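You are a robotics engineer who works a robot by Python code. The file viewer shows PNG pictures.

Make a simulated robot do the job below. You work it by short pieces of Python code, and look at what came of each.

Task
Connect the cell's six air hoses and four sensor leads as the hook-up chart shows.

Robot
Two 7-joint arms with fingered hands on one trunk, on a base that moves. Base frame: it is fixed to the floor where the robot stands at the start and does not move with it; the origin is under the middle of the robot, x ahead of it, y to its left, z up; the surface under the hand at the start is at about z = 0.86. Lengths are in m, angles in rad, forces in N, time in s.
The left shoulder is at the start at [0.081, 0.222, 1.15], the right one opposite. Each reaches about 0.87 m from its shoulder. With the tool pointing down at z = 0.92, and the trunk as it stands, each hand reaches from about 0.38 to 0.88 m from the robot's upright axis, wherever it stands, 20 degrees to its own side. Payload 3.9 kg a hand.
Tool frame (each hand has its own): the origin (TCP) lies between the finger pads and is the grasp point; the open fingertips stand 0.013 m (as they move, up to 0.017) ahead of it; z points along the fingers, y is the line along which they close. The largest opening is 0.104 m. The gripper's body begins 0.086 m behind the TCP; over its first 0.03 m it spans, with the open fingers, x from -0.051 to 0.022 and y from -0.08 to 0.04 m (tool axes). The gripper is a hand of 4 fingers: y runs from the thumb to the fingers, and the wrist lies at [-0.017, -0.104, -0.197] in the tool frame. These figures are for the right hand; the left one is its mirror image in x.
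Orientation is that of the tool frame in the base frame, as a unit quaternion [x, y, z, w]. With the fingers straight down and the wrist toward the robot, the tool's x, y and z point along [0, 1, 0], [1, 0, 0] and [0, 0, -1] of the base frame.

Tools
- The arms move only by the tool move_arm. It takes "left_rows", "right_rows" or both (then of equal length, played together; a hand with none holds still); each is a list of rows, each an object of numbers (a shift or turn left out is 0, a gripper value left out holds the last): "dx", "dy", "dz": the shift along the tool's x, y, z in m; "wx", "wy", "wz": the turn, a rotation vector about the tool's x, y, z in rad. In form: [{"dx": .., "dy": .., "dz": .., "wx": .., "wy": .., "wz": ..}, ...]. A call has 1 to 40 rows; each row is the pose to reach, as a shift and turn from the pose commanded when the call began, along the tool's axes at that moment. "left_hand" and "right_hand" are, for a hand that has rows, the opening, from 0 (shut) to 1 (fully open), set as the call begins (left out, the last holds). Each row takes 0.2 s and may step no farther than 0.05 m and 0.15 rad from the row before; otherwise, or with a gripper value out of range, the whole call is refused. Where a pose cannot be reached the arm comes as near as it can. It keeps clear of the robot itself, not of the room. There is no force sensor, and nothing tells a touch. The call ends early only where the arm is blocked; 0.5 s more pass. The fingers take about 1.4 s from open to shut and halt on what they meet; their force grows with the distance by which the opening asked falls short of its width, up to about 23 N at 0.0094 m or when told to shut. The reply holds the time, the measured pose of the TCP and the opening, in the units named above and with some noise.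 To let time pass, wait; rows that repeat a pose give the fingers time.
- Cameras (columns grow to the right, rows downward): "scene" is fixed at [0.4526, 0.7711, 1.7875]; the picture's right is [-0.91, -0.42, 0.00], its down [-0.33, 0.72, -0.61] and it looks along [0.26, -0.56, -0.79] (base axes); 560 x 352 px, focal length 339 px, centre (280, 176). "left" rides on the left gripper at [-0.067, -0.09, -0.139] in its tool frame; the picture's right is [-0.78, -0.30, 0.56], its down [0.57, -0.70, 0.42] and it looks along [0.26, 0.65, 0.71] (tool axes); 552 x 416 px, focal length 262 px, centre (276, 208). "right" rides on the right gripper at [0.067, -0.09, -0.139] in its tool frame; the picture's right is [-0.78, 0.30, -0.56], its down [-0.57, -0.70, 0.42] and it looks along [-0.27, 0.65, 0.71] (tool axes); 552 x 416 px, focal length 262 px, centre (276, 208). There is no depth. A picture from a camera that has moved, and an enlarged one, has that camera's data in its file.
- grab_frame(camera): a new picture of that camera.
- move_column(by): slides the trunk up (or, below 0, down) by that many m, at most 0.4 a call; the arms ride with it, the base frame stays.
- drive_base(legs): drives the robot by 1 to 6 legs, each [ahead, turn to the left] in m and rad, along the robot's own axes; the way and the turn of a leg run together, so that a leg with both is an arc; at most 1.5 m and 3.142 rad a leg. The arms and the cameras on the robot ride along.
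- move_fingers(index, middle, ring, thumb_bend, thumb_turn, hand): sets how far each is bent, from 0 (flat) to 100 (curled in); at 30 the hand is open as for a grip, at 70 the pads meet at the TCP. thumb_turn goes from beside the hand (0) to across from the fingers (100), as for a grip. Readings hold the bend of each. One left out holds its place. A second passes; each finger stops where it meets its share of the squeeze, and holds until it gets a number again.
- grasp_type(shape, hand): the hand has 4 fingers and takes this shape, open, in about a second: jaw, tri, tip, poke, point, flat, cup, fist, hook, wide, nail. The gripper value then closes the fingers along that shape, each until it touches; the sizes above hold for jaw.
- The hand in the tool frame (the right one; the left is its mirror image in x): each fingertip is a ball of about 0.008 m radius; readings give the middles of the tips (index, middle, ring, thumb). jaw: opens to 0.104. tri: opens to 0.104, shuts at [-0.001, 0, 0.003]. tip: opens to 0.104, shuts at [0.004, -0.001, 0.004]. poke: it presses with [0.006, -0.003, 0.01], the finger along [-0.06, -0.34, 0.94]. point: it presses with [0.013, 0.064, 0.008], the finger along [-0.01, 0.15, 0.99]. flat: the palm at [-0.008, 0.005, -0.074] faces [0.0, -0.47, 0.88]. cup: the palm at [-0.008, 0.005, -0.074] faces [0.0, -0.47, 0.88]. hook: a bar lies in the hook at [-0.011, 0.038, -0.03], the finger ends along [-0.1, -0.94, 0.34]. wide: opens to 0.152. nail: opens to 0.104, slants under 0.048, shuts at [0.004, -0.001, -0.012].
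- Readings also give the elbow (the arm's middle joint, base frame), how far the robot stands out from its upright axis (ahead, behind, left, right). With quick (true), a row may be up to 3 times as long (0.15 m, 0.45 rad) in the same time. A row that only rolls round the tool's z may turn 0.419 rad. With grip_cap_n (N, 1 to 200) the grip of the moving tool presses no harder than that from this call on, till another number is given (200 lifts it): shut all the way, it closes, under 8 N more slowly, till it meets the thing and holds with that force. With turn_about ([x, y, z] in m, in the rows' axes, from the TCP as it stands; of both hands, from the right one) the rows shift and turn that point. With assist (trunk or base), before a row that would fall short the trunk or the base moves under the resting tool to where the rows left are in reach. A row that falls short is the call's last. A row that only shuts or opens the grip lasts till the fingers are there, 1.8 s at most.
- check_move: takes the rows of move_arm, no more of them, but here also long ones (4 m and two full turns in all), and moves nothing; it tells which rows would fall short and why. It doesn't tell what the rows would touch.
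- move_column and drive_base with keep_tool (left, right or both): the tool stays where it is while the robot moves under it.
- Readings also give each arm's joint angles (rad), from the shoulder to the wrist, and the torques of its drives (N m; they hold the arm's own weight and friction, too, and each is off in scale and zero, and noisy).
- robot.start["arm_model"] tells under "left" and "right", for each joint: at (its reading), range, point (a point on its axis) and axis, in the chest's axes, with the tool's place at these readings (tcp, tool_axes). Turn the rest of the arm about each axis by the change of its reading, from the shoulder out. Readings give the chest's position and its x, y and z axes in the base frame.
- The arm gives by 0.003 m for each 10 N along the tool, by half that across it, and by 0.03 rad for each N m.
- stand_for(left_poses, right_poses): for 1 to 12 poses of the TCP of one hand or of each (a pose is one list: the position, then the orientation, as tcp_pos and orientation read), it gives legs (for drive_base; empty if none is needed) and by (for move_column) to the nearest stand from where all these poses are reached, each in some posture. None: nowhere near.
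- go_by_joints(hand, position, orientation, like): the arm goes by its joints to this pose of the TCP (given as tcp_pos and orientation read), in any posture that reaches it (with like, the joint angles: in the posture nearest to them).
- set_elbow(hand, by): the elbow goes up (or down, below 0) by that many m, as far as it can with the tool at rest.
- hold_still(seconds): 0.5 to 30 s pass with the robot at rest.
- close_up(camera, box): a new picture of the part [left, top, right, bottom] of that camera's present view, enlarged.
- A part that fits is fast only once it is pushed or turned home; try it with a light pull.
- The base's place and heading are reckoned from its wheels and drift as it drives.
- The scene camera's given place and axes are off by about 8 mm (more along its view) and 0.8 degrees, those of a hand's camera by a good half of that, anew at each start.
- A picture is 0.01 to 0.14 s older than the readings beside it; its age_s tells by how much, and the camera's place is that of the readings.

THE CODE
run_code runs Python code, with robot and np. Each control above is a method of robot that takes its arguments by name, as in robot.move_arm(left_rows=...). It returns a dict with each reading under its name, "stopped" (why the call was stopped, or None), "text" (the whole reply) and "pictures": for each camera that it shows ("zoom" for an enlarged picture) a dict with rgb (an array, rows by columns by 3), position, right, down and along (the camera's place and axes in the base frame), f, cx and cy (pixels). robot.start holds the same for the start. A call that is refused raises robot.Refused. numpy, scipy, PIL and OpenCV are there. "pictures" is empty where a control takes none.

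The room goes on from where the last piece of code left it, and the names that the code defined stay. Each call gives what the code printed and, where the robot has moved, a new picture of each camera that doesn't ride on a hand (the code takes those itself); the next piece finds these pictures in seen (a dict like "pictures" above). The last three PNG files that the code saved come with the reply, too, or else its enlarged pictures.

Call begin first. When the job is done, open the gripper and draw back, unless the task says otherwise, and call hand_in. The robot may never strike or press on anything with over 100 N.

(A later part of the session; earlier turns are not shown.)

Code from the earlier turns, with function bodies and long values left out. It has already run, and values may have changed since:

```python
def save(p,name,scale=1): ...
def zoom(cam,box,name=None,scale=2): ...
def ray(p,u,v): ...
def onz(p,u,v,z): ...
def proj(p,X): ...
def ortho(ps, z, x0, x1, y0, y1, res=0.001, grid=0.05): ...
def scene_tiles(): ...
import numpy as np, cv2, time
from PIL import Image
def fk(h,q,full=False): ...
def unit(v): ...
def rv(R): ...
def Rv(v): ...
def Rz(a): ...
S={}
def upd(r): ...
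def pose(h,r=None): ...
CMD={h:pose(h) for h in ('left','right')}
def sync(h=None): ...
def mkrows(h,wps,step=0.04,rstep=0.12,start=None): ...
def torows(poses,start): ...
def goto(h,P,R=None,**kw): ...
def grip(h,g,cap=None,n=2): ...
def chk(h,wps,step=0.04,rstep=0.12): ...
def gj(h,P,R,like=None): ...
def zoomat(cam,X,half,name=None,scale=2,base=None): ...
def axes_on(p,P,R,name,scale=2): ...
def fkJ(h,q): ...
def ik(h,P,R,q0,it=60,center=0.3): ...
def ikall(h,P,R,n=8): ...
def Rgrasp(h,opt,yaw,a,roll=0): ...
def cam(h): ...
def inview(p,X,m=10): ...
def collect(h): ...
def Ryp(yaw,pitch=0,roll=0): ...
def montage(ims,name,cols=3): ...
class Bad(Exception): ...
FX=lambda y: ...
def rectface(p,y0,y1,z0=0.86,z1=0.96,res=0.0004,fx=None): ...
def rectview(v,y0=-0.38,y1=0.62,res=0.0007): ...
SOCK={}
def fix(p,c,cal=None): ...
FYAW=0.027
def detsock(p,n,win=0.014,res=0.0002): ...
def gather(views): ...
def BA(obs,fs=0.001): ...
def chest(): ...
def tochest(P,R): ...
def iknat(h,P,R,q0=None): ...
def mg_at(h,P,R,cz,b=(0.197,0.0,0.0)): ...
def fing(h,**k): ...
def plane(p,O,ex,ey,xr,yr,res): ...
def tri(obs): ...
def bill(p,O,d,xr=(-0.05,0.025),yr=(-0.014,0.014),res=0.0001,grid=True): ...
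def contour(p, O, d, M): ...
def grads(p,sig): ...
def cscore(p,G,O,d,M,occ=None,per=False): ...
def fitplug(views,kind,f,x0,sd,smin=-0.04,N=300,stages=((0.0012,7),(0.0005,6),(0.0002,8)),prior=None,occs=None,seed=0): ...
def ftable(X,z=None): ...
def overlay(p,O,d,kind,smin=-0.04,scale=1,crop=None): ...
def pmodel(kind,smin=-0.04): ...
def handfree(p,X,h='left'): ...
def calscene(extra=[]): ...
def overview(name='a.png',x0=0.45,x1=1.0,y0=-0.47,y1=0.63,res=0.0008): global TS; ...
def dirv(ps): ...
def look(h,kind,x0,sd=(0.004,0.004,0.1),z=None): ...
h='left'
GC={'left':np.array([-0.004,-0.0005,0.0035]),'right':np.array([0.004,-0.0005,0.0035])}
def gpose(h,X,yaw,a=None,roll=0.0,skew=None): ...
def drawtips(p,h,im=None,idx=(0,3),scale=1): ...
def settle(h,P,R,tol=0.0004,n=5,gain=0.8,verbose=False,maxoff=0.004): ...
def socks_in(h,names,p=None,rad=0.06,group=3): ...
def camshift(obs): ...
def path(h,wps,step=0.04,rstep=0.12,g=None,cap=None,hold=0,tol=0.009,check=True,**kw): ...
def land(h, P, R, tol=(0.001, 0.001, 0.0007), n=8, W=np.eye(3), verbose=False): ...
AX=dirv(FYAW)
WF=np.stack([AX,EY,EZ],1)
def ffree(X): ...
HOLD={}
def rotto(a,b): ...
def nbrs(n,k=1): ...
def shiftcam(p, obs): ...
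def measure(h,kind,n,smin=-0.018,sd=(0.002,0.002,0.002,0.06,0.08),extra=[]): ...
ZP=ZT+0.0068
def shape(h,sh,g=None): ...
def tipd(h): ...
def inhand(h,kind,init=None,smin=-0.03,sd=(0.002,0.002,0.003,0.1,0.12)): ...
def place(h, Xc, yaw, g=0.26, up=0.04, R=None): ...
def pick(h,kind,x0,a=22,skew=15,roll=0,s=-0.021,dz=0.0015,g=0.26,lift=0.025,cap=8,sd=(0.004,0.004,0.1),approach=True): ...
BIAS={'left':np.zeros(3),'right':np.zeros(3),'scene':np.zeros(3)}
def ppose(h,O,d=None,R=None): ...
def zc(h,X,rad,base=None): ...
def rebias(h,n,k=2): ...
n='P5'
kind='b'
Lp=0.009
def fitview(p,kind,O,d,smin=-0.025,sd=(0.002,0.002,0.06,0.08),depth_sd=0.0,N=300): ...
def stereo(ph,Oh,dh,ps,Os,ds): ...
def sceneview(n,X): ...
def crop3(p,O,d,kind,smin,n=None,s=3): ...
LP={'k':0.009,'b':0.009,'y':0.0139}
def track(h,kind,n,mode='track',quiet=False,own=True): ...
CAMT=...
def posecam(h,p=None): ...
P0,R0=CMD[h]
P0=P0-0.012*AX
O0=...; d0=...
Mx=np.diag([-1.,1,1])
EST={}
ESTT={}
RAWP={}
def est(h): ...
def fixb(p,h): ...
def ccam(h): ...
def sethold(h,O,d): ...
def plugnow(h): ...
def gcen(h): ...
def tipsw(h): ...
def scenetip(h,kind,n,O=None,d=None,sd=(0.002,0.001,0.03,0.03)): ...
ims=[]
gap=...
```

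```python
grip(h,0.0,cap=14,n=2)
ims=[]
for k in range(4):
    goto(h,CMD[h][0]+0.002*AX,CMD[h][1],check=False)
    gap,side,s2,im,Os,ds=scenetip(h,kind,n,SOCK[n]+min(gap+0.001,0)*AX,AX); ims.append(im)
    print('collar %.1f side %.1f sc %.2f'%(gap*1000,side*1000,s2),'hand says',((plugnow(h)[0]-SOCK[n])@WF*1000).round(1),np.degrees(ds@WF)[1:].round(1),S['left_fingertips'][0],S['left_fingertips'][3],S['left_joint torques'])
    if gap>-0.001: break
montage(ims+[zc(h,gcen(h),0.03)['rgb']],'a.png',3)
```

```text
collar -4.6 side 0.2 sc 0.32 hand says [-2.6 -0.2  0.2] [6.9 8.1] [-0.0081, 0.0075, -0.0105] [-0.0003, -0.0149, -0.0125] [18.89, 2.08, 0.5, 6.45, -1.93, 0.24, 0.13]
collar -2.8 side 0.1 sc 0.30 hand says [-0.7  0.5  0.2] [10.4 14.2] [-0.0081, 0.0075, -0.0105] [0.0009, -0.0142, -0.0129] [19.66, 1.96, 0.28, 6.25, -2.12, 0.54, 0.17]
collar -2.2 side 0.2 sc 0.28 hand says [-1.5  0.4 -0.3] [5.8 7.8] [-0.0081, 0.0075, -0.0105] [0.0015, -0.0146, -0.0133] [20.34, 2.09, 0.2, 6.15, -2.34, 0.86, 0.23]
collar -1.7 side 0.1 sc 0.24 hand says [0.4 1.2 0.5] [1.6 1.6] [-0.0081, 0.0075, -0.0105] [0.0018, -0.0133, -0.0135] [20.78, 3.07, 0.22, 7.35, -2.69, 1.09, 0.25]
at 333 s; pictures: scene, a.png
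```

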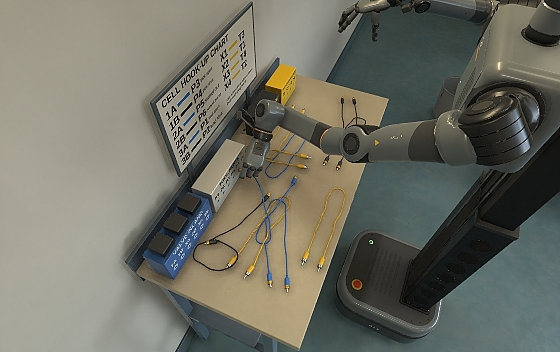

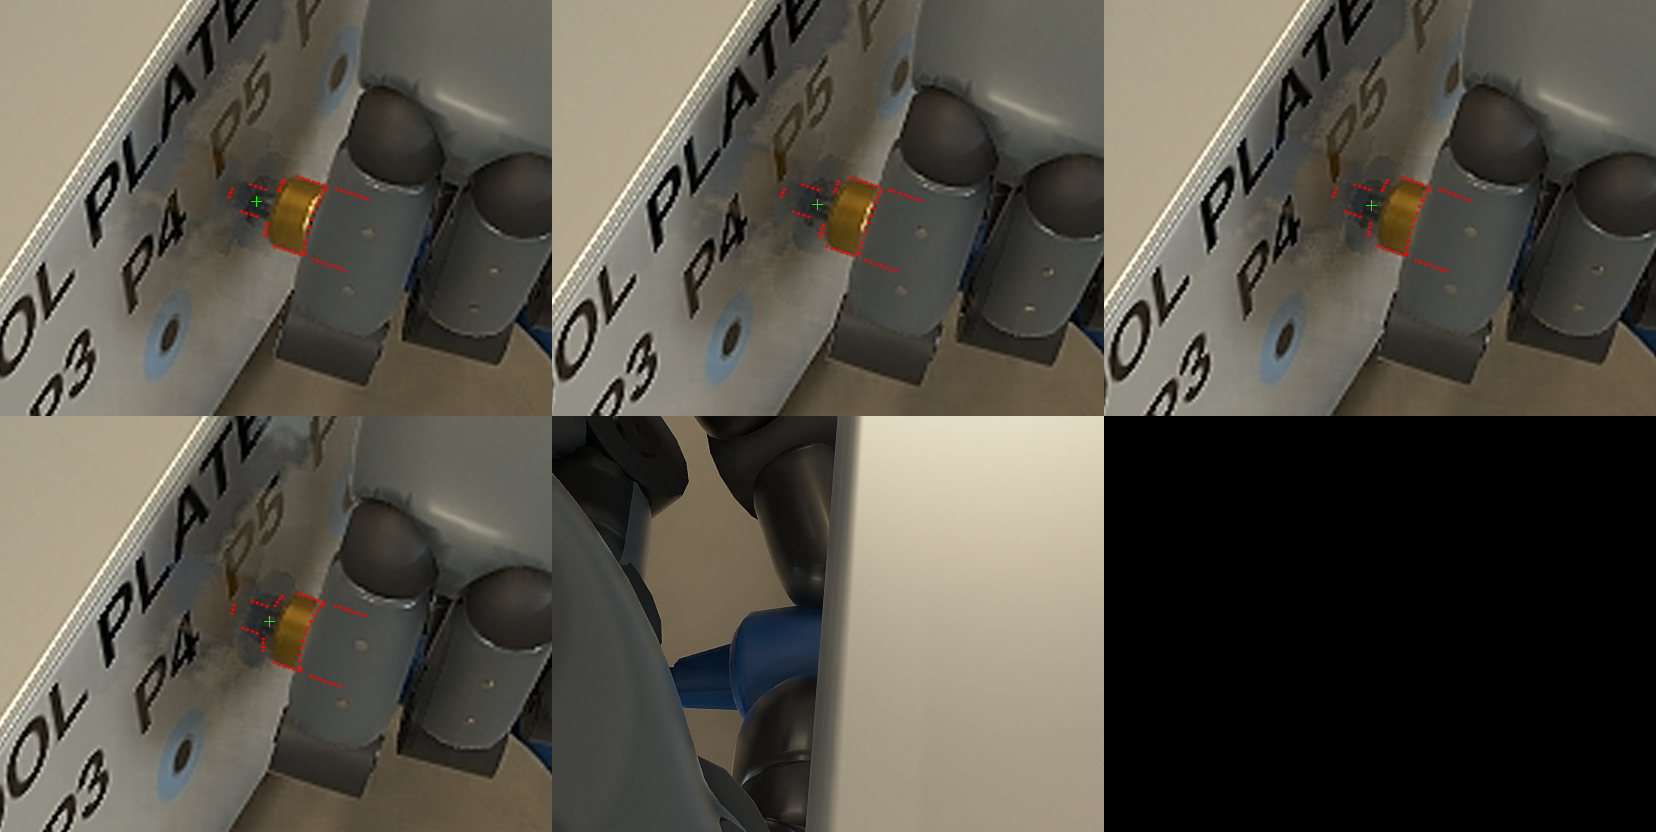

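```python
TSIG=np.array([0.8,0.8,0.6,0.5,0.12,0.15,0.06])
def force(h,tau0,tau=None):
    q=np.array(S[h+'_joint angles']); P,R,J,pts=fkJ(h,q); c,Rc=chest()
    dt=np.array(S[h+'_joint torques'] if tau is None else tau)-np.array(tau0)
    off=R@GC[h]; Jp=J[:3]+np.cross(J[3:].T,off).T
    F=np.linalg.lstsq(Jp.T/TSIG[:,None],dt/TSIG,rcond=None)[0]
    return (Rc@F)@WF   # force the hand puts on the world
t0=[18.89, 2.08, 0.5, 6.45, -1.93, 0.24, 0.13]
print(force(h,t0))
grip(h,0.0,cap=200,n=3); print(force(h,t0),tipd(h))
ims=[]
def sview(n,rad=0.025,s=3):
    p=zc('scene',SOCK[n]-0.012*AX,0.03); im=cv2.resize(np.asarray(p['rgb']).astype(np.uint8),None,fx=4,fy=4,interpolation=cv2.INTER_CUBIC)
    u,v=proj(p,SOCK[n]-0.012*AX)*4; u=int(np.clip(u-276,0,im.shape[1]-552)); v=int(np.clip(v-208,0,im.shape[0]-416)); return im[v:v+416,u:u+552]
for k in range(3):
    goto(h,CMD[h][0]+0.0015*AX,CMD[h][1],check=False)
    print('hand says',((plugnow(h)[0]-SOCK[n])@WF*1000).round(1),force(h,t0).round(1),S['left_fingertips'][0],S['left_fingertips'][3])
    ims+=[sview(n),zc(h,gcen(h),0.03)['rgb']]
montage(ims[0::2]+ims[1::2],'a.png',3)
```

```text
[5.5063 0.6554 0.1238]
[ 5.8519  1.3514 -0.3144] 23.6
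hand says [ 1.9 -0.5 -1.4] [ 5.6  1.3 -1.2] [-0.0081, 0.0075, -0.0105] [0.0012, -0.0141, -0.013]
hand says [ 2.6 -0.1 -0.6] [ 5.7  1.7 -0.9] [-0.0081, 0.0075, -0.0105] [0.0012, -0.0141, -0.013]
hand says [ 5.4 -1.  -0.9] [ 7.6  1.1 -1.5] [-0.0081, 0.0075, -0.0105] [0.0012, -0.0141, -0.013]
at 336 s; pictures: scene, a.png
```

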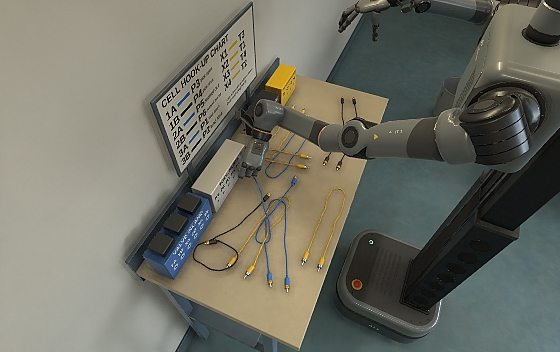

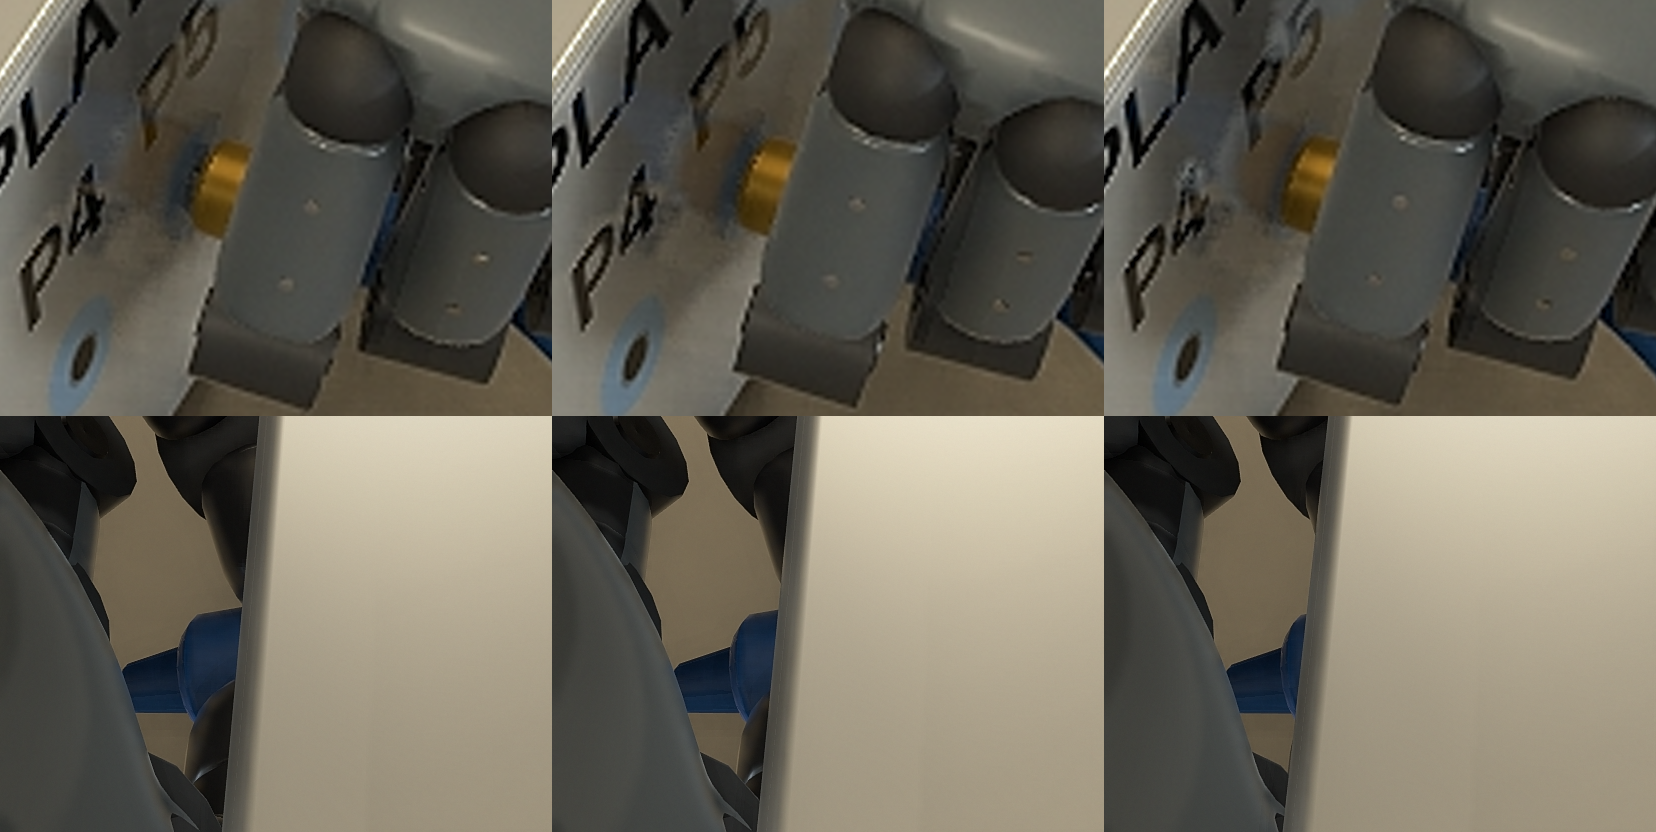

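```python
ims=[]
for k in range(2):
    goto(h,CMD[h][0]+0.0015*AX,CMD[h][1],check=False)
    print('hand says',((plugnow(h)[0]-SOCK[n])@WF*1000).round(1),force(h,t0).round(1),S['left_fingertips'][0],S['left_fingertips'][3])
    ims+=[sview(n),zc(h,gcen(h),0.03)['rgb']]
montage(ims[0::2]+ims[1::2],'a.png',2)
```

```text
hand says [ 5.7 -0.8 -0.9] [12.2  1.9 -1.6] [-0.0081, 0.0075, -0.0105] [0.0012, -0.0141, -0.013]
hand says [ 6.7  0.6 -1. ] [10.6  1.6 -3.5] [-0.0081, 0.0075, -0.0105] [0.0034, -0.014, -0.0141]
at 337 s; pictures: scene, a.png
```

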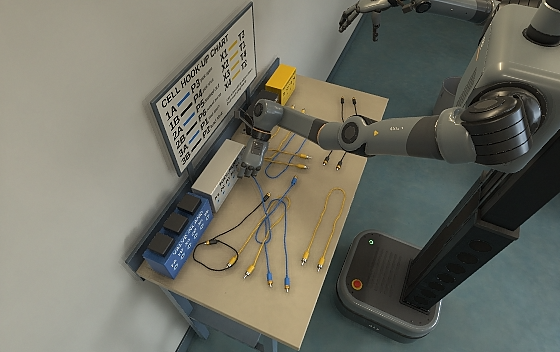

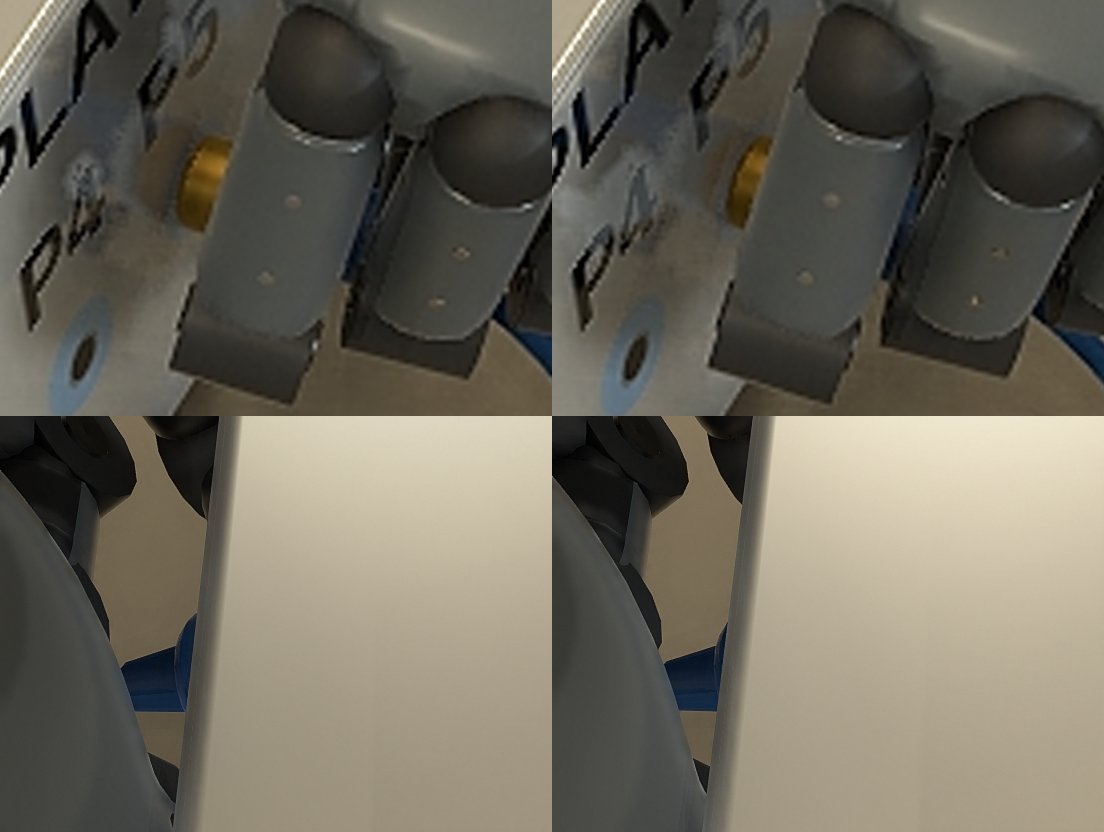

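```python
ims=[]
for k in range(5):
    goto(h,CMD[h][0]-0.002*AX,CMD[h][1],check=False)
    F=force(h,t0)
    print('hand says',((plugnow(h)[0]-SOCK[n])@WF*1000).round(1),F.round(1),S['left_fingertips'][0],S['left_fingertips'][3])
    ims+=[sview(n)]
    if F[0]<-6.5: break
montage(ims,'a.png',3)
```

```text
hand says [ 8.7  0.3 -0.6] [ 3.3  1.3 -0.9] [-0.0081, 0.0075, -0.0105] [0.004, -0.0134, -0.0144]
hand says [ 7.4  0.1 -0.7] [-1.6  1.  -1.9] [-0.0081, 0.0075, -0.0105] [0.0036, -0.013, -0.0143]
hand says [ 6.3  0.6 -1. ] [-5.1  1.3  0.6] [-0.0081, 0.0075, -0.0105] [0.0029, -0.0144, -0.0127]
hand says [ 5.2  0.5 -0.9] [-9.5  2.1  1.5] [-0.0081, 0.0075, -0.0105] [0.0019, -0.0144, -0.0129]
at 339 s; pictures: scene, a.png
```

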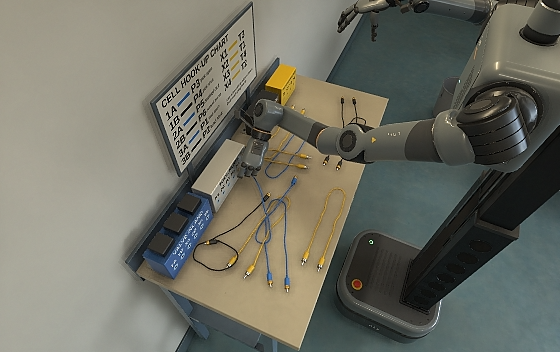

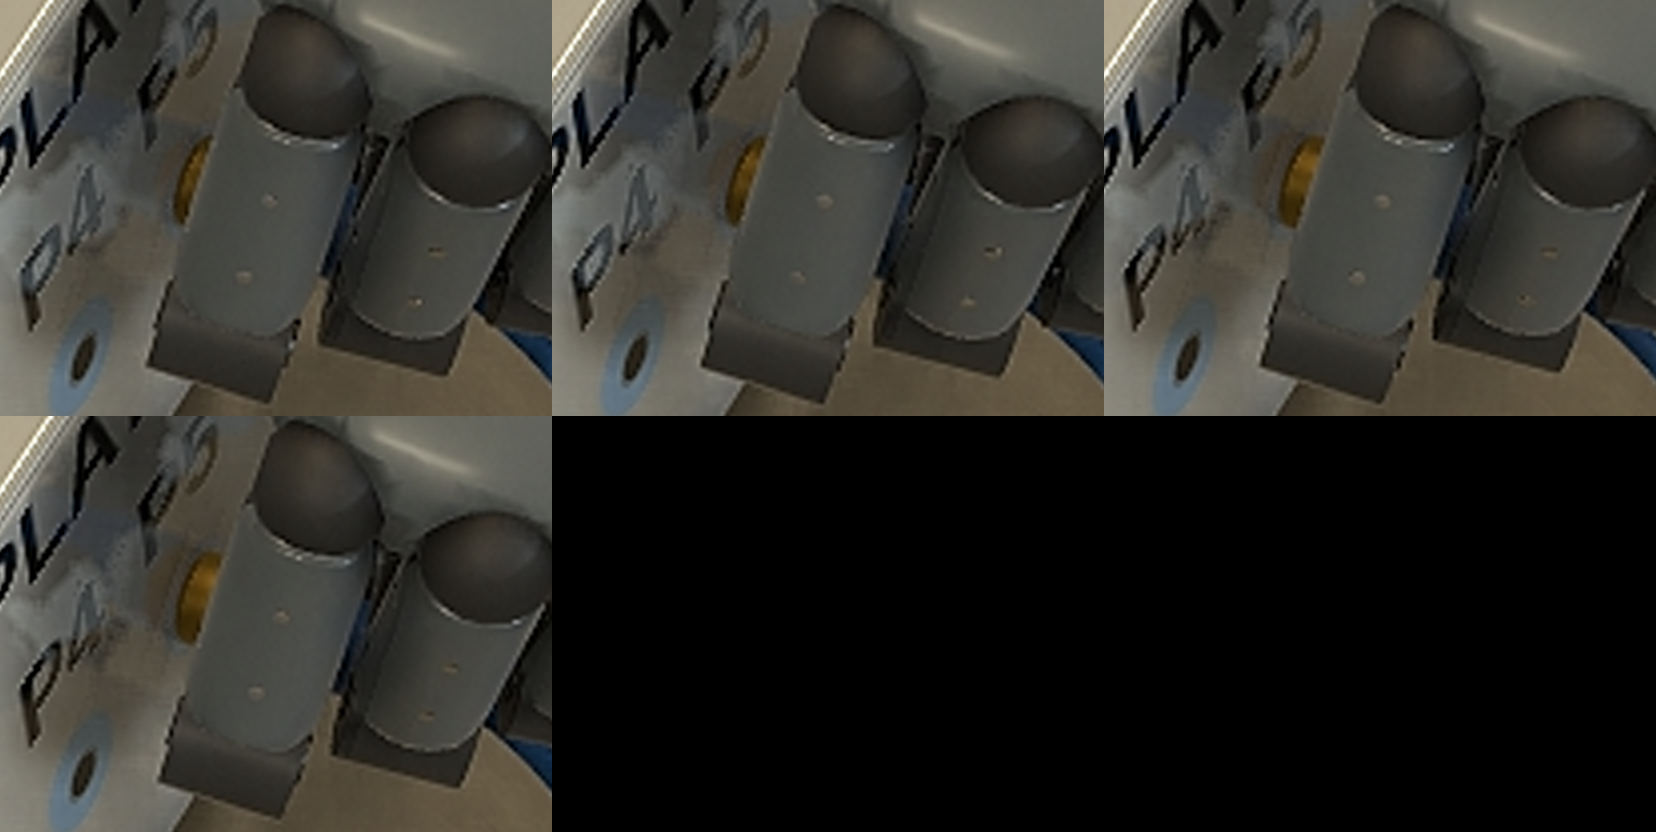

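```python
goto(h,CMD[h][0]+0.0015*AX,CMD[h][1],check=False)
grip(h,0.25,n=4); print(force(h,t0).round(1))
goto(h,CMD[h][0]-0.005*AX+[0,0,0.025],CMD[h][1],step=0.008); print(force(h,t0).round(1))
def seat(h,n,kind):
    p=zc(h,SOCK[n]-0.012*AX,0.03)
    O,d,sc=fitview(p,kind,SOCK[n],AX,smin=-0.04)
    return bill(p,SOCK[n],AX,xr=(-0.042,0.0132),yr=(-0.0208,0.0208)),(O-SOCK[n])@WF*1000,np.degrees(d@WF)[1:],sc
goto(h,CMD[h][0]-0.035*AX,CMD[h][1],step=0.02)
im,e,dd,sc=seat(h,n,kind); print(e,dd,sc)
goto(h,CMD[h][0]-0.02*AX,CMD[h][1],step=0.02); rebias(h,n)
im2,e,dd,sc=seat(h,n,kind); print(e,dd,sc)
montage([im,im2,sview(n)],'a.png',3)
```

```text
[-4.1  0.4 -0.9]
[-3.6  1.1 -1.8]
[ 0.5047 -0.1967  0.1491] [-1.6853  1.0617] 0.5636998986825257
bias [ 1.08  1.28 -0.71] ['P3', 'P4', 'P6'] [0.12 0.09 0.03]
[ 0.3893 -0.06    0.4062] [-1.9953  1.8901] 0.5711860891041641
at 344 s; pictures: scene, a.png
```

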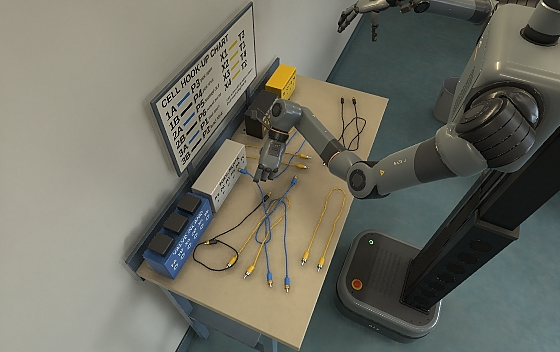

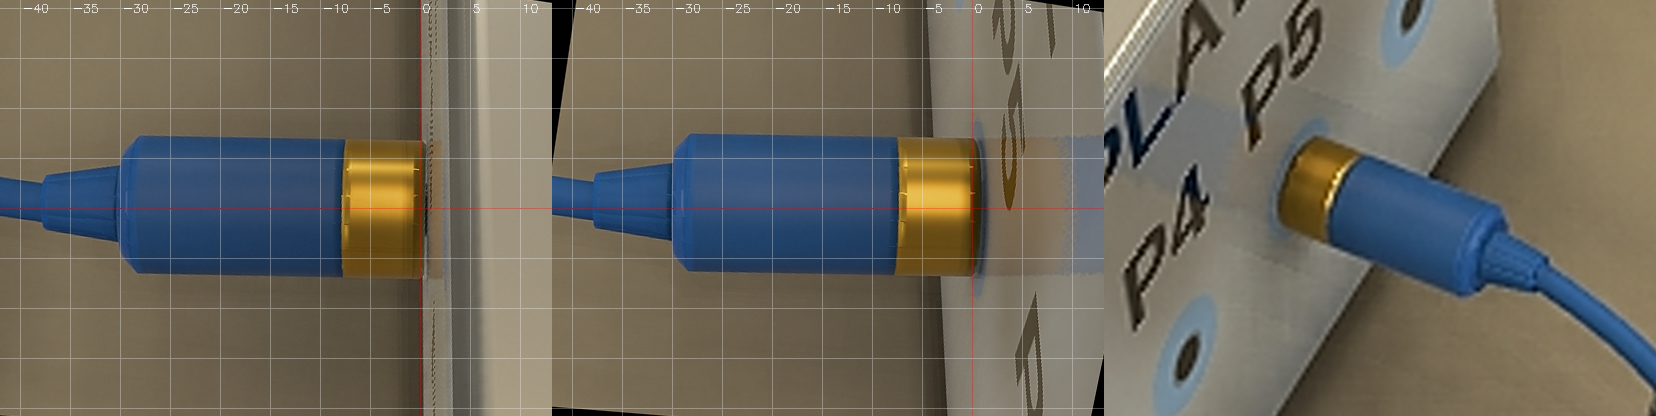

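```python
DONE={'P5':'b'}
def park(h='left'):
    P,R=CMD[h]; sg=1 if h=='left' else -1
    Pu=np.array([min(P[0],0.76),P[1],max(P[2],1.0)])
    path(h,[(Pu,R),(np.array([0.42,0.66*sg,1.02]),Ryp(55*sg,0))])
def overview(name='a.png',x0=0.46,x1=0.96,y0=-0.45,y1=0.62,res=0.0008):
    global TS
    TS=[fix(zoom('scene',b),'scene') for b in ([240,65,400,166],[200,120,360,221],[135,180,275,268],[215,180,355,268],[135,245,335,352])]
    o=ortho(TS,ZP,x0,x1,y0,y1,res); Image.fromarray(o).save(name)
park(); overview(); print(S['left_joint angles'])
```

```text
[-0.881, 0.62, 0.665, 2.077, 0.581, -1.023, 0.688]
at 348 s; pictures: scene, a.png
```

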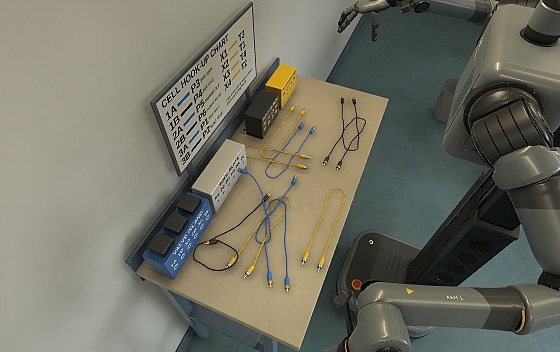

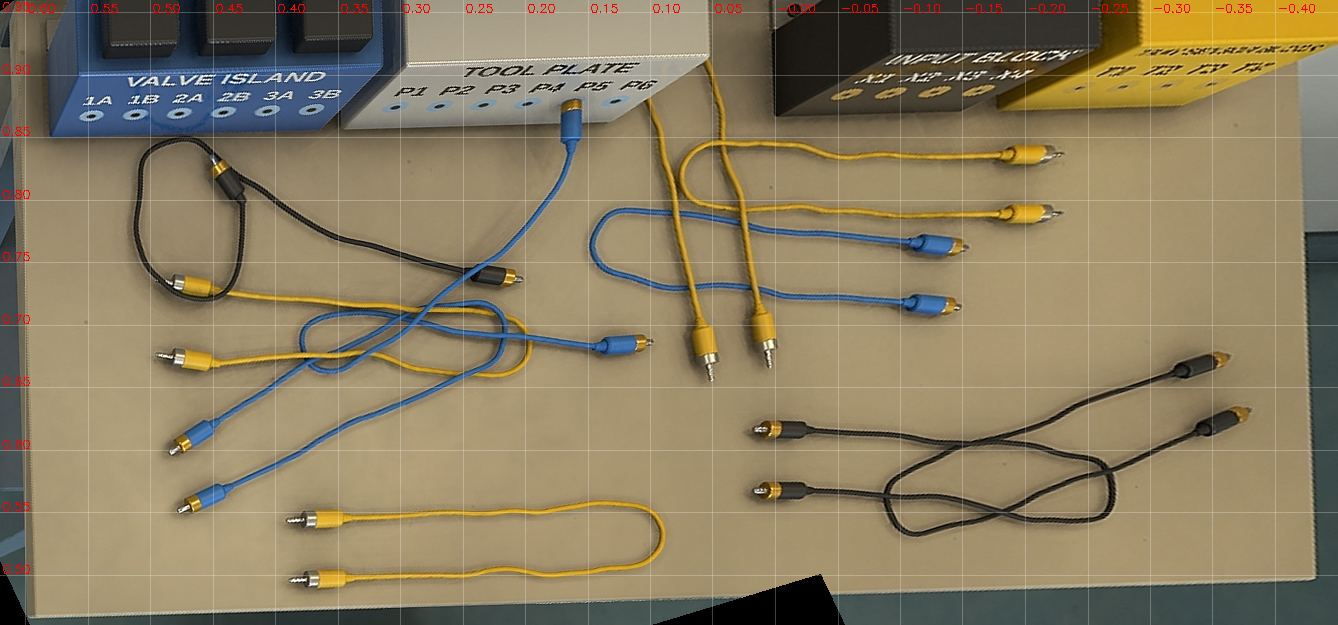

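```python
def hover(h,x0,a=22,skew=15,roll=0,z=0.12):
    kw=dict(a=np.radians(a),skew=np.radians(skew),roll=np.radians(roll))
    return gpose(h,np.r_[x0[:2],ZP+z]-0.03*dirv(x0[2]),x0[2],**kw)
x0=np.array([0.685,0.12,np.radians(-93)])
path(h,[(np.array([0.6,0.4,1.03]),Ryp(20)),hover(h,x0)])
ims=pick(h,'b',x0,cap=12)
montage(ims,'a.png',3)
O,d=plugnow(h); n='2A'
R1=Rz(FYAW-np.arctan2(d[1],d[0]))@CMD[h][1]
P1,R1=ppose(h,SOCK[n]-(Lp+0.08)*AX+[0,0,0.06],AX,R1)
path(h,[(CMD[h][0]+[0,0.04,0.08],None),(np.array([0.70,0.33,1.04]),Rz(np.radians(-45))@R1),(P1,R1)],step=0.025)
im,sc=inhand(h,'b')
overview('b.png',y0=0.0)
```

```text
seen [0.6843 0.1247] -85.8 sc 0.63
  down [-1.5  1.   1.1] [1.6 0.8]
  closed 25.2 [ 2.1 -0.5]
inhand sc 0.48 O_tool [-20.6 -11.5  -0.8] d_tool [-0.854 -0.422  0.303] yaw,pitch [-95.7   2.5] grip s -20.7 tips above axis 5.1 tipd 25.7
inhand sc 0.53 O_tool [-21.9 -13.1  -3.4] d_tool [-0.871 -0.395  0.292] yaw,pitch [3.5 0.9] grip s -21.4 tips above axis 2.6 tipd 24.2
at 363 s; pictures: scene, a.png, b.png
```

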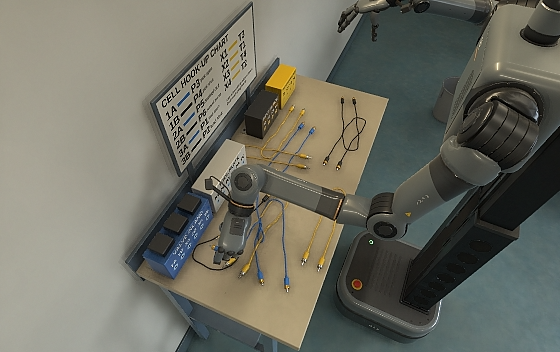

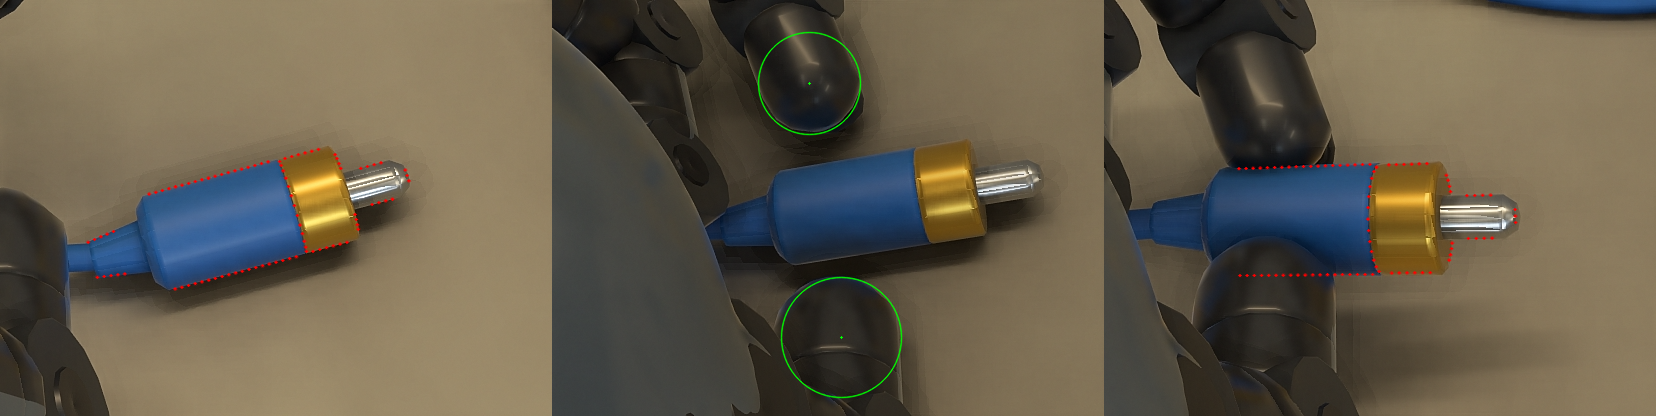

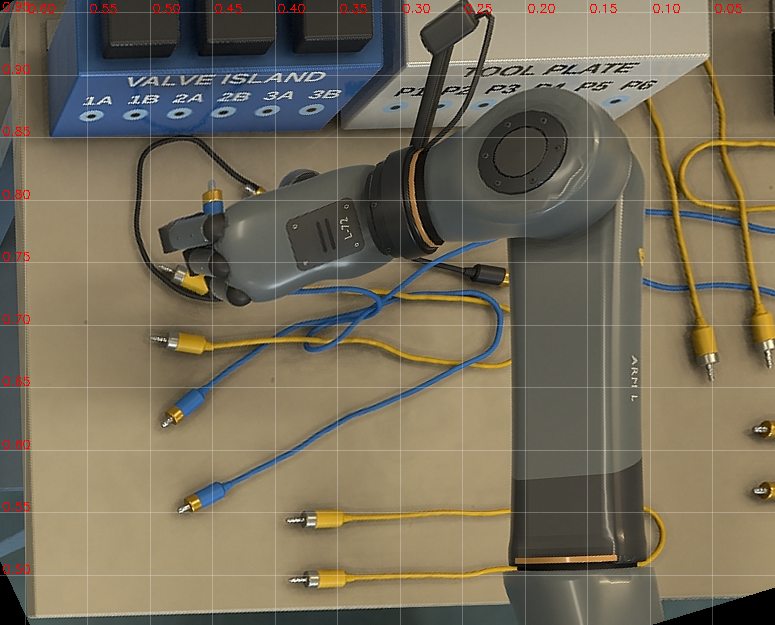

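```python
def upvec(h): 
    return CMD[h][1]
def Rins(h,roll=0.0):
    # hand orientation with the held plug along the socket axis and the pinch line rolled by `roll` (deg; + = index side up)
    d=HOLD[h][1]; y=np.array([0,1.,0]); l=unit(y-d*(y@d)); sg=1 if h=='left' else -1
    MT=np.stack([d,sg*l,np.cross(d,sg*l)],1)
    return WF@Rv([np.radians(roll)*sg,0,0])@MT.T
def align(h,kind,n,roll=0.0,gap0=0.05,tol=0.0005):
    Lp=LP[kind]
    P1,R1=ppose(h,SOCK[n]-(Lp+gap0)*AX,None,Rins(h,roll))
    path(h,[(P1+[0,0,0.015],R1),(P1,R1)],step=0.02)
    rebias(h,n); e,ims,sc=track(h,kind,n,'stereo'); e,ims,sc=track(h,kind,n,'stereo',quiet=True)
    if min(sc)<0.33: montage(ims,'a.png'); raise Bad('poor fit %s'%(sc,))
    goto(h,*ppose(h,SOCK[n]-(Lp+0.014)*AX,AX),step=0.012)
    e,ims2,sc=track(h,kind,n)
    return ims+centre(h,kind,n,tol)
def centre(h,kind,n,tol=0.0005,N=8):
    Lp=LP[kind]; off=np.zeros(3)
    for i in range(N):
        P,R=ppose(h,SOCK[n]-(Lp+0.003+0.001*(i%2))*AX)
        goto(h,P+off,R,step=0.01,check=False)
        e,ims,sc=track(h,kind,n,own=False)
        if sc[1]<0.28: montage(ims,'a.png'); raise Bad('poor scene fit')
        if np.hypot(e[1],e[2])<tol*(1+0.1*i): break
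        off=off-0.5*(WF@np.r_[0,e[1:]])
    return ims[1:]
ims=align(h,'b','2A')
montage(ims+[ccam(h)['rgb']],'a.png',2)
```

```text
bias [ 1.6   1.07 -0.14] ['1A', '1B', '2A', '2B', '3A'] [0.16 0.16 0.03 0.04 0.15]
tip [-49.6   1.1  -0.4] dir [ 0.6 -0.2] sc 0.52 0.45 ns 5 res [0.2 0.2 0. ] hold [-21.8 -12.3  -2.5] cmderr [-0.1  0.4 -0.2] tipd 26.3
tip [-13.6  -0.7   1.8] dir [-4.   6.9] sc 0.50 0.50 ns 5 res [-0.2  0.2 -0.1] hold [-22.  -12.4  -2.8] cmderr [-0.6  0.7  0.2] tipd 26.3
tip [-3.8 -0.7  0.8] dir [-3.9  7.1] sc 0.00 0.46 ns 5 res [-0.5 -0.3 -0.1] hold [-22.  -12.4  -2.8] cmderr [ 0.3  1.5 -1.3] tipd 26.3
tip [-4.   0.1  1. ] dir [-3.9  7. ] sc 0.00 0.48 ns 5 res [0.5 0.4 0.1] hold [-22.  -12.4  -2.8] cmderr [-1.5 -0.4  0.3] tipd 26.3
tip [-4.  -0.6 -0.1] dir [-3.9  7. ] sc 0.00 0.48 ns 5 res [-0.5 -0.5 -0.1] hold [-22.  -12.4  -2.8] cmderr [-1.2  1.3  0.1] tipd 26.3
at 368 s; pictures: scene, a.png
```

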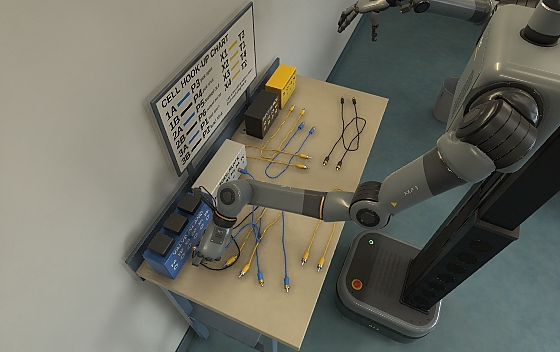

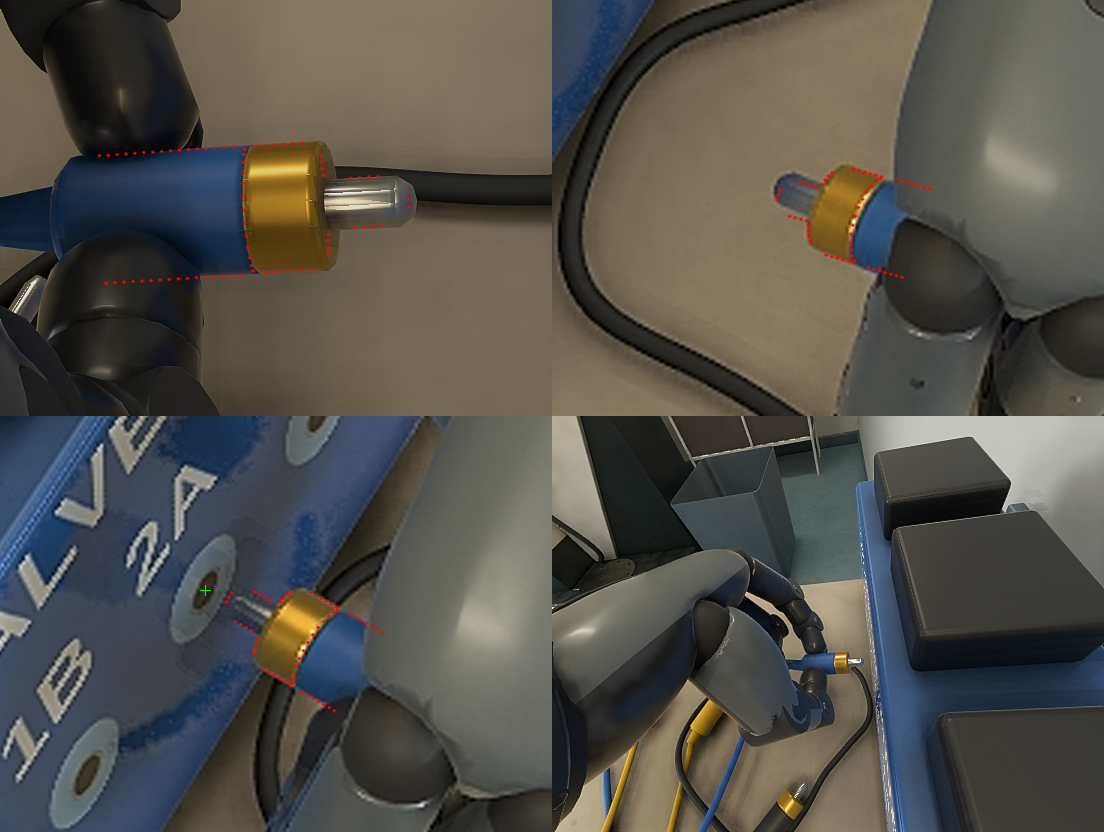

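```python
from scipy.optimize import minimize
def scan(p,kind,O,d,smin=-0.025,depth=True,rng_=12,stepd=2):
    # for each out-of-view tilt: best score over the other parameters
    M=pmodel(kind,smin); X0=O-0.008*d; D=(X0-p['position'])@p['along']; G=grads(p,max(0.8,0.00018/D*p['f']))
    r=unit(X0-p['position']); e1=unit(d-r*(d@r)); e2=np.cross(r,e1); e3=np.cross(d,e2); rg=np.random.default_rng(1); out=[]
    for t in np.radians(np.arange(-rng_,rng_+1,stepd)):
        dd0=d+t*e3
        # keep the middle of the near ring arc where it is
        mu=np.array([0.0069*t*np.sign(e3@r)*-0.7,0,0,0]); sd=np.array([0.0005,0.00015,0.008,0.001 if depth else 1e-7]); bs=-1
        for it in range(6):
            X=mu+rg.normal(size=(80,4))*sd; X[0]=mu
            dd=dd0[None]+X[:,2:3]*e2; dd/=np.linalg.norm(dd,axis=1,keepdims=True)
            Os=X0+X[:,0:1]*e1+X[:,1:2]*e2+X[:,3:4]*r+0.008*dd
            sc=cscore(p,G,Os,dd,M); k=np.argsort(-sc)[:10]; mu=X[k].mean(0); sd=0.5*sd+0.5*X[k].std(0)
            if sc[k[0]]>bs: bs=sc[k[0]]; bo=Os[k[0]]; bd=dd[k[0]]
        out.append((bs,bo,bd))
    return out
goto(h,*ppose(h,SOCK[n]-(Lp+0.03)*AX),step=0.012)
O,d=plugnow(h); ph=zc(h,O-0.006*d,0.03)
Oh,dh,s1=fitview(ph,'b',O,d,depth_sd=0.002)
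t=time.time(); o=scan(ph,'b',Oh,dh); print(time.time()-t)
for s,O_,d_ in o: print(round(s,3),np.degrees(d_@WF)[1:].round(1),((O_-Oh)@WF*1000).round(1))
ps,ns=sceneview(n,0.5*(O+SOCK[n])); Os,ds,s2=fitview(ps,'b',Oh,dh,smin=-0.016); print(np.degrees(ds@WF),s2,np.degrees(stereo(ph,Oh,dh,ps,Os,ds)[2]@WF))
```

```text
0.21967005729675293
0.461 [-9.8 17.2] [ 0.7 -0.8  1.4]
0.457 [-8.8 15.6] [ 0.6 -0.5  0.9]
0.459 [-7.9 14. ] [ 0.5 -0.6  1.1]
0.463 [-6.9 12.4] [ 0.4 -0.4  0.7]
0.468 [-6.  10.7] [-0.   0.5 -0.9]
0.484 [-4.9  9. ] [-0.1  0.5 -0.9]
0.491 [-3.9  7.4] [0. 0. 0.]
0.479 [-2.9  5.6] [ 0.  -0.2  0.3]
0.449 [-2.   3.9] [-0.2  0.4 -0.8]
0.436 [-0.7  2.3] [-0.7  1.6 -2.6]
0.432 [0.3 0.6] [-0.8  1.7 -2.9]
0.429 [ 1.3 -1.1] [-1.   1.6 -2.8]
0.426 [ 2.4 -2.7] [-1.4  2.6 -4.4]
[56.0549 -2.32   11.6306] 0.5436154182165723 [56.7363 -3.7078  7.0745]
at 369 s; pictures: scene, 899_zoom.png, 900_zoom.png
```

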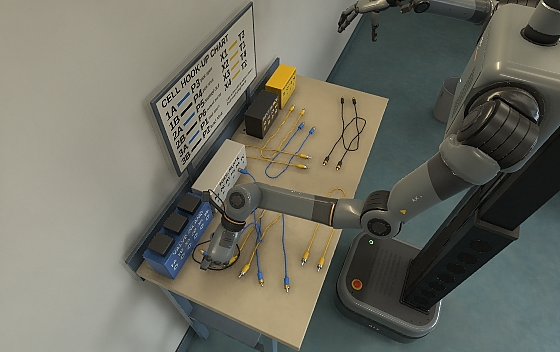

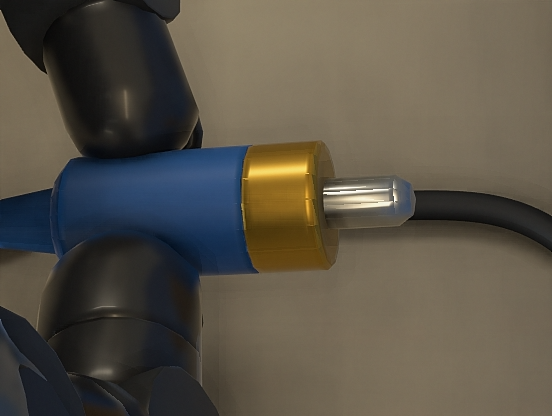

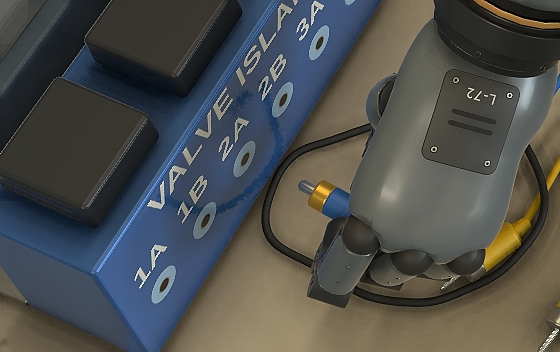

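```python
def ownfit(ph,kind,O,d,depth=True,smin=-0.025,sd=(0.002,0.002,0.06,0.08)):
    Oh,dh,s1=fitview(ph,kind,O,d,depth_sd=0.002 if depth else 0,smin=smin,sd=sd)
    o=scan(ph,kind,Oh,dh,smin=smin,depth=depth,rng_=14); s,O2,d2=max(o,key=lambda t:t[0])
    o=scan(ph,kind,O2,d2,smin=smin,depth=depth,rng_=2,stepd=1); s,O2,d2=max(o,key=lambda t:t[0])
    return O2,d2,s
def track(h,kind,n,mode='track',quiet=False,own=True):
    O,d=plugnow(h)
    ps,ns=sceneview(n,0.5*(O+SOCK[n]))
    s1=0
    if own:
        ph=zc(h,O-0.006*d,0.03)
        Oh,dh,s1=ownfit(ph,kind,O,d,depth=(mode=='stereo'))
        if s1>0.33: O,d=Oh,dh
    Os,ds,s2=fitview(ps,kind,O,d,smin=-0.016,sd=(0.0015,0.0015,0.015,0.015))
    if mode=='stereo':
        A,B,dst=stereo(ph,O,d,ps,Os,ds); O=A+0.008*d; sethold(h,O,d); res=B-A; BIAS[h]=BIAS[h]+0.5*res
        if not quiet: print('   stereo dir',np.degrees(dst@WF)[1:].round(1),'size-depth diff %.1f'%((Oh-O)[2]*1000))
    else:
        sethold(h,O,d); res=(Os-0.008*ds)-(O-0.008*d)
        if s2>0.3: BIAS[h]=BIAS[h]+res
    O2,d2=plugnow(h); e=(O2+LP[kind]*d2-SOCK[n])@WF
    if not quiet: print('tip',(e*1000).round(1),'dir',np.degrees(d2@WF)[1:].round(1),'sc %.2f %.2f'%(s1,s2),'ns',ns,'res',(res@WF*1000).round(1),'hold',(HOLD[h][0]*1000).round(1),'tipd',tipd(h))
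    return e,[overlay(ph,O,d,kind,-0.025) if own else np.zeros((416,552,3),np.uint8),crop3(ps,O2,d2,kind,-0.016,n)],(s1,s2)
def align(h,kind,n,roll=0.0,gap0=0.05,tol=0.0005):
    Lp=LP[kind]
    P1,R1=ppose(h,SOCK[n]-(Lp+gap0)*AX,None,Rins(h,roll))
    path(h,[(P1+[0,0,0.012],R1),(P1,R1)],step=0.02)
    rebias(h,n); e,ims,sc=track(h,kind,n,'stereo')
    if min(sc)<0.33: montage(ims,'a.png'); raise Bad('poor fit %s'%(sc,))
    goto(h,*ppose(h,SOCK[n]-(Lp+0.02)*AX,AX),step=0.012)
    e,ims2,sc=track(h,kind,n)
    if np.linalg.norm(np.cross(plugnow(h)[1],AX))>0.035:
        goto(h,*ppose(h,SOCK[n]-(Lp+0.014)*AX,AX),step=0.012); e,ims2,sc=track(h,kind,n)
    return ims+centre(h,kind,n,tol)
def tau(h,k=1):
    T=[S[h+'_joint torques']]
    return np.mean(T,0)
def enter(h,kind,n):
    # from the centred pose, push until the pin is some mm in; returns True if it went in
    global T0_
    T0_=tau(h); Lp=LP[kind]
    e=(plugnow(h)[0]+Lp*AX-SOCK[n])@AX
    steps=[-e+0.002,0.002,0.002]
    for st in steps:
        goto(h,CMD[h][0]+st*AX,CMD[h][1],check=False)
        F=force(h,T0_); O,d=plugnow(h)
        gap,side,s2,im,Os,ds=scenetip(h,kind,n,O,AX,sd=(0.002,0.001,0.01,0.01))
        print('  in %.1f side %.1f sc %.2f'%((gap+Lp)*1000,side*1000,s2),'hand',((O+Lp*AX-SOCK[n])@WF*1000).round(1),'F',F.round(1))
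        if gap+Lp>0.0028 and s2>0.25: return True,im
        if F[0]>7: break
    return False,im
def home(h,kind,n,Fmax=15.0,over=0.007,Fpull=3.5):
    grip(h,0.0,cap=200,n=2); log=[]
    for k in range(16):
        adv=(plugnow(h)[0]-SOCK[n])@AX; F=force(h,T0_); log.append((round(adv*1000,1),round(F[0],1)))
        if (F[0]>Fmax and adv>0.0015) or adv>over or F[0]>24: break
        goto(h,CMD[h][0]+(0.003 if adv<-0.003 else 0.0015)*AX,CMD[h][1],check=False,tol=0.014)
    print('  push',[(float(a),float(b)) for a,b in log],F.round(1)); ims=[sview(n)]; log=[]
    for k in range(9):
        goto(h,CMD[h][0]-0.0015*AX,CMD[h][1],check=False,tol=0.014)
        F=force(h,T0_); log.append(round(float(F[0]),1))
        if F[0]<-Fpull: break
    print('  pull',log); ims.append(sview(n))
    goto(h,CMD[h][0]+0.001*AX,CMD[h][1],check=False)
    return ims
def release(h,kind,n,g=0.24):
    grip(h,g,n=4); up=unit(-CMD[h][1][:,2]-AX*(-CMD[h][1][:,2]@AX))
    goto(h,CMD[h][0]-0.005*AX+0.025*up,CMD[h][1],step=0.008)
    goto(h,CMD[h][0]-0.045*AX+[0,0,0.005],CMD[h][1],step=0.02)
    rebias(h,n); im,e,dd,sc=seat(h,n,kind); print('SEAT',n,e.round(1),dd.round(1),'sc %.2f'%sc)
    return [im,sview(n)]
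ims=align(h,'b','2A')
ok,im=enter(h,'b','2A'); ims.append(im)
if ok: ims+=home(h,'b','2A')
montage(ims,'a.png',3)
```

```text
bias [1.47 1.98 0.05] ['1A', '1B', '2A', '2B', '3A'] [0.17 0.17 0.05 0.07 0.07]
   stereo dir [0.4 0.3] size-depth diff 0.0
tip [-49.6   1.6   0.7] dir [0.3 0.6] sc 0.49 0.45 ns 5 res [0.3 0.2 0. ] hold [-22.  -12.3  -2.9] tipd 25.4
tip [-19.4  -0.4   1.1] dir [-0.4 -0.4] sc 0.48 0.34 ns 5 res [ 0.2 -1.5  0.5] hold [-22.  -12.4  -2.9] tipd 25.4
tip [-4.   0.9 -0.4] dir [-0.3 -0.4] sc 0.00 0.35 ns 4 res [-0.7  1.  -0.6] hold [-22.  -12.4  -2.9] tipd 25.4
tip [-2.6 -1.   1.4] dir [-0.4 -0.5] sc 0.00 0.34 ns 4 res [ 1.4 -0.1  0.6] hold [-22.  -12.4  -2.9] tipd 25.4
tip [-3.5 -0.2 -0.9] dir [-0.3 -0.4] sc 0.00 0.34 ns 4 res [-0.7 -0.2 -0.2] hold [-22.  -12.4  -2.9] tipd 25.4
tip [-4.6  0.5  0.1] dir [-0.4 -0.3] sc 0.00 0.33 ns 4 res [ 0.2  0.3 -0. ] hold [-22.  -12.4  -2.9] tipd 25.4
  in 2.3 side 0.6 sc 0.25 hand [ 2.9  1.1 -0.1] F [ 2.   0.  -0.1]
  in 3.5 side 0.6 sc 0.26 hand [4.  1.2 0.4] F [2.9 0.8 0.3]
  push [(-4.9, 3.0), (-2.2, 5.5), (-2.9, 6.7), (-2.5, 9.6), (-2.3, 11.2), (-1.6, 13.7), (-0.7, 14.7), (0.8, 17.0), (0.8, 15.4), (2.9, 16.1)] [16.1 -0.5 -0.4]
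  pull [11.5, 9.2, 6.7, 6.3, 4.0, 2.3, 1.0, -1.8, -2.4]
at 386 s; pictures: scene, a.png
```

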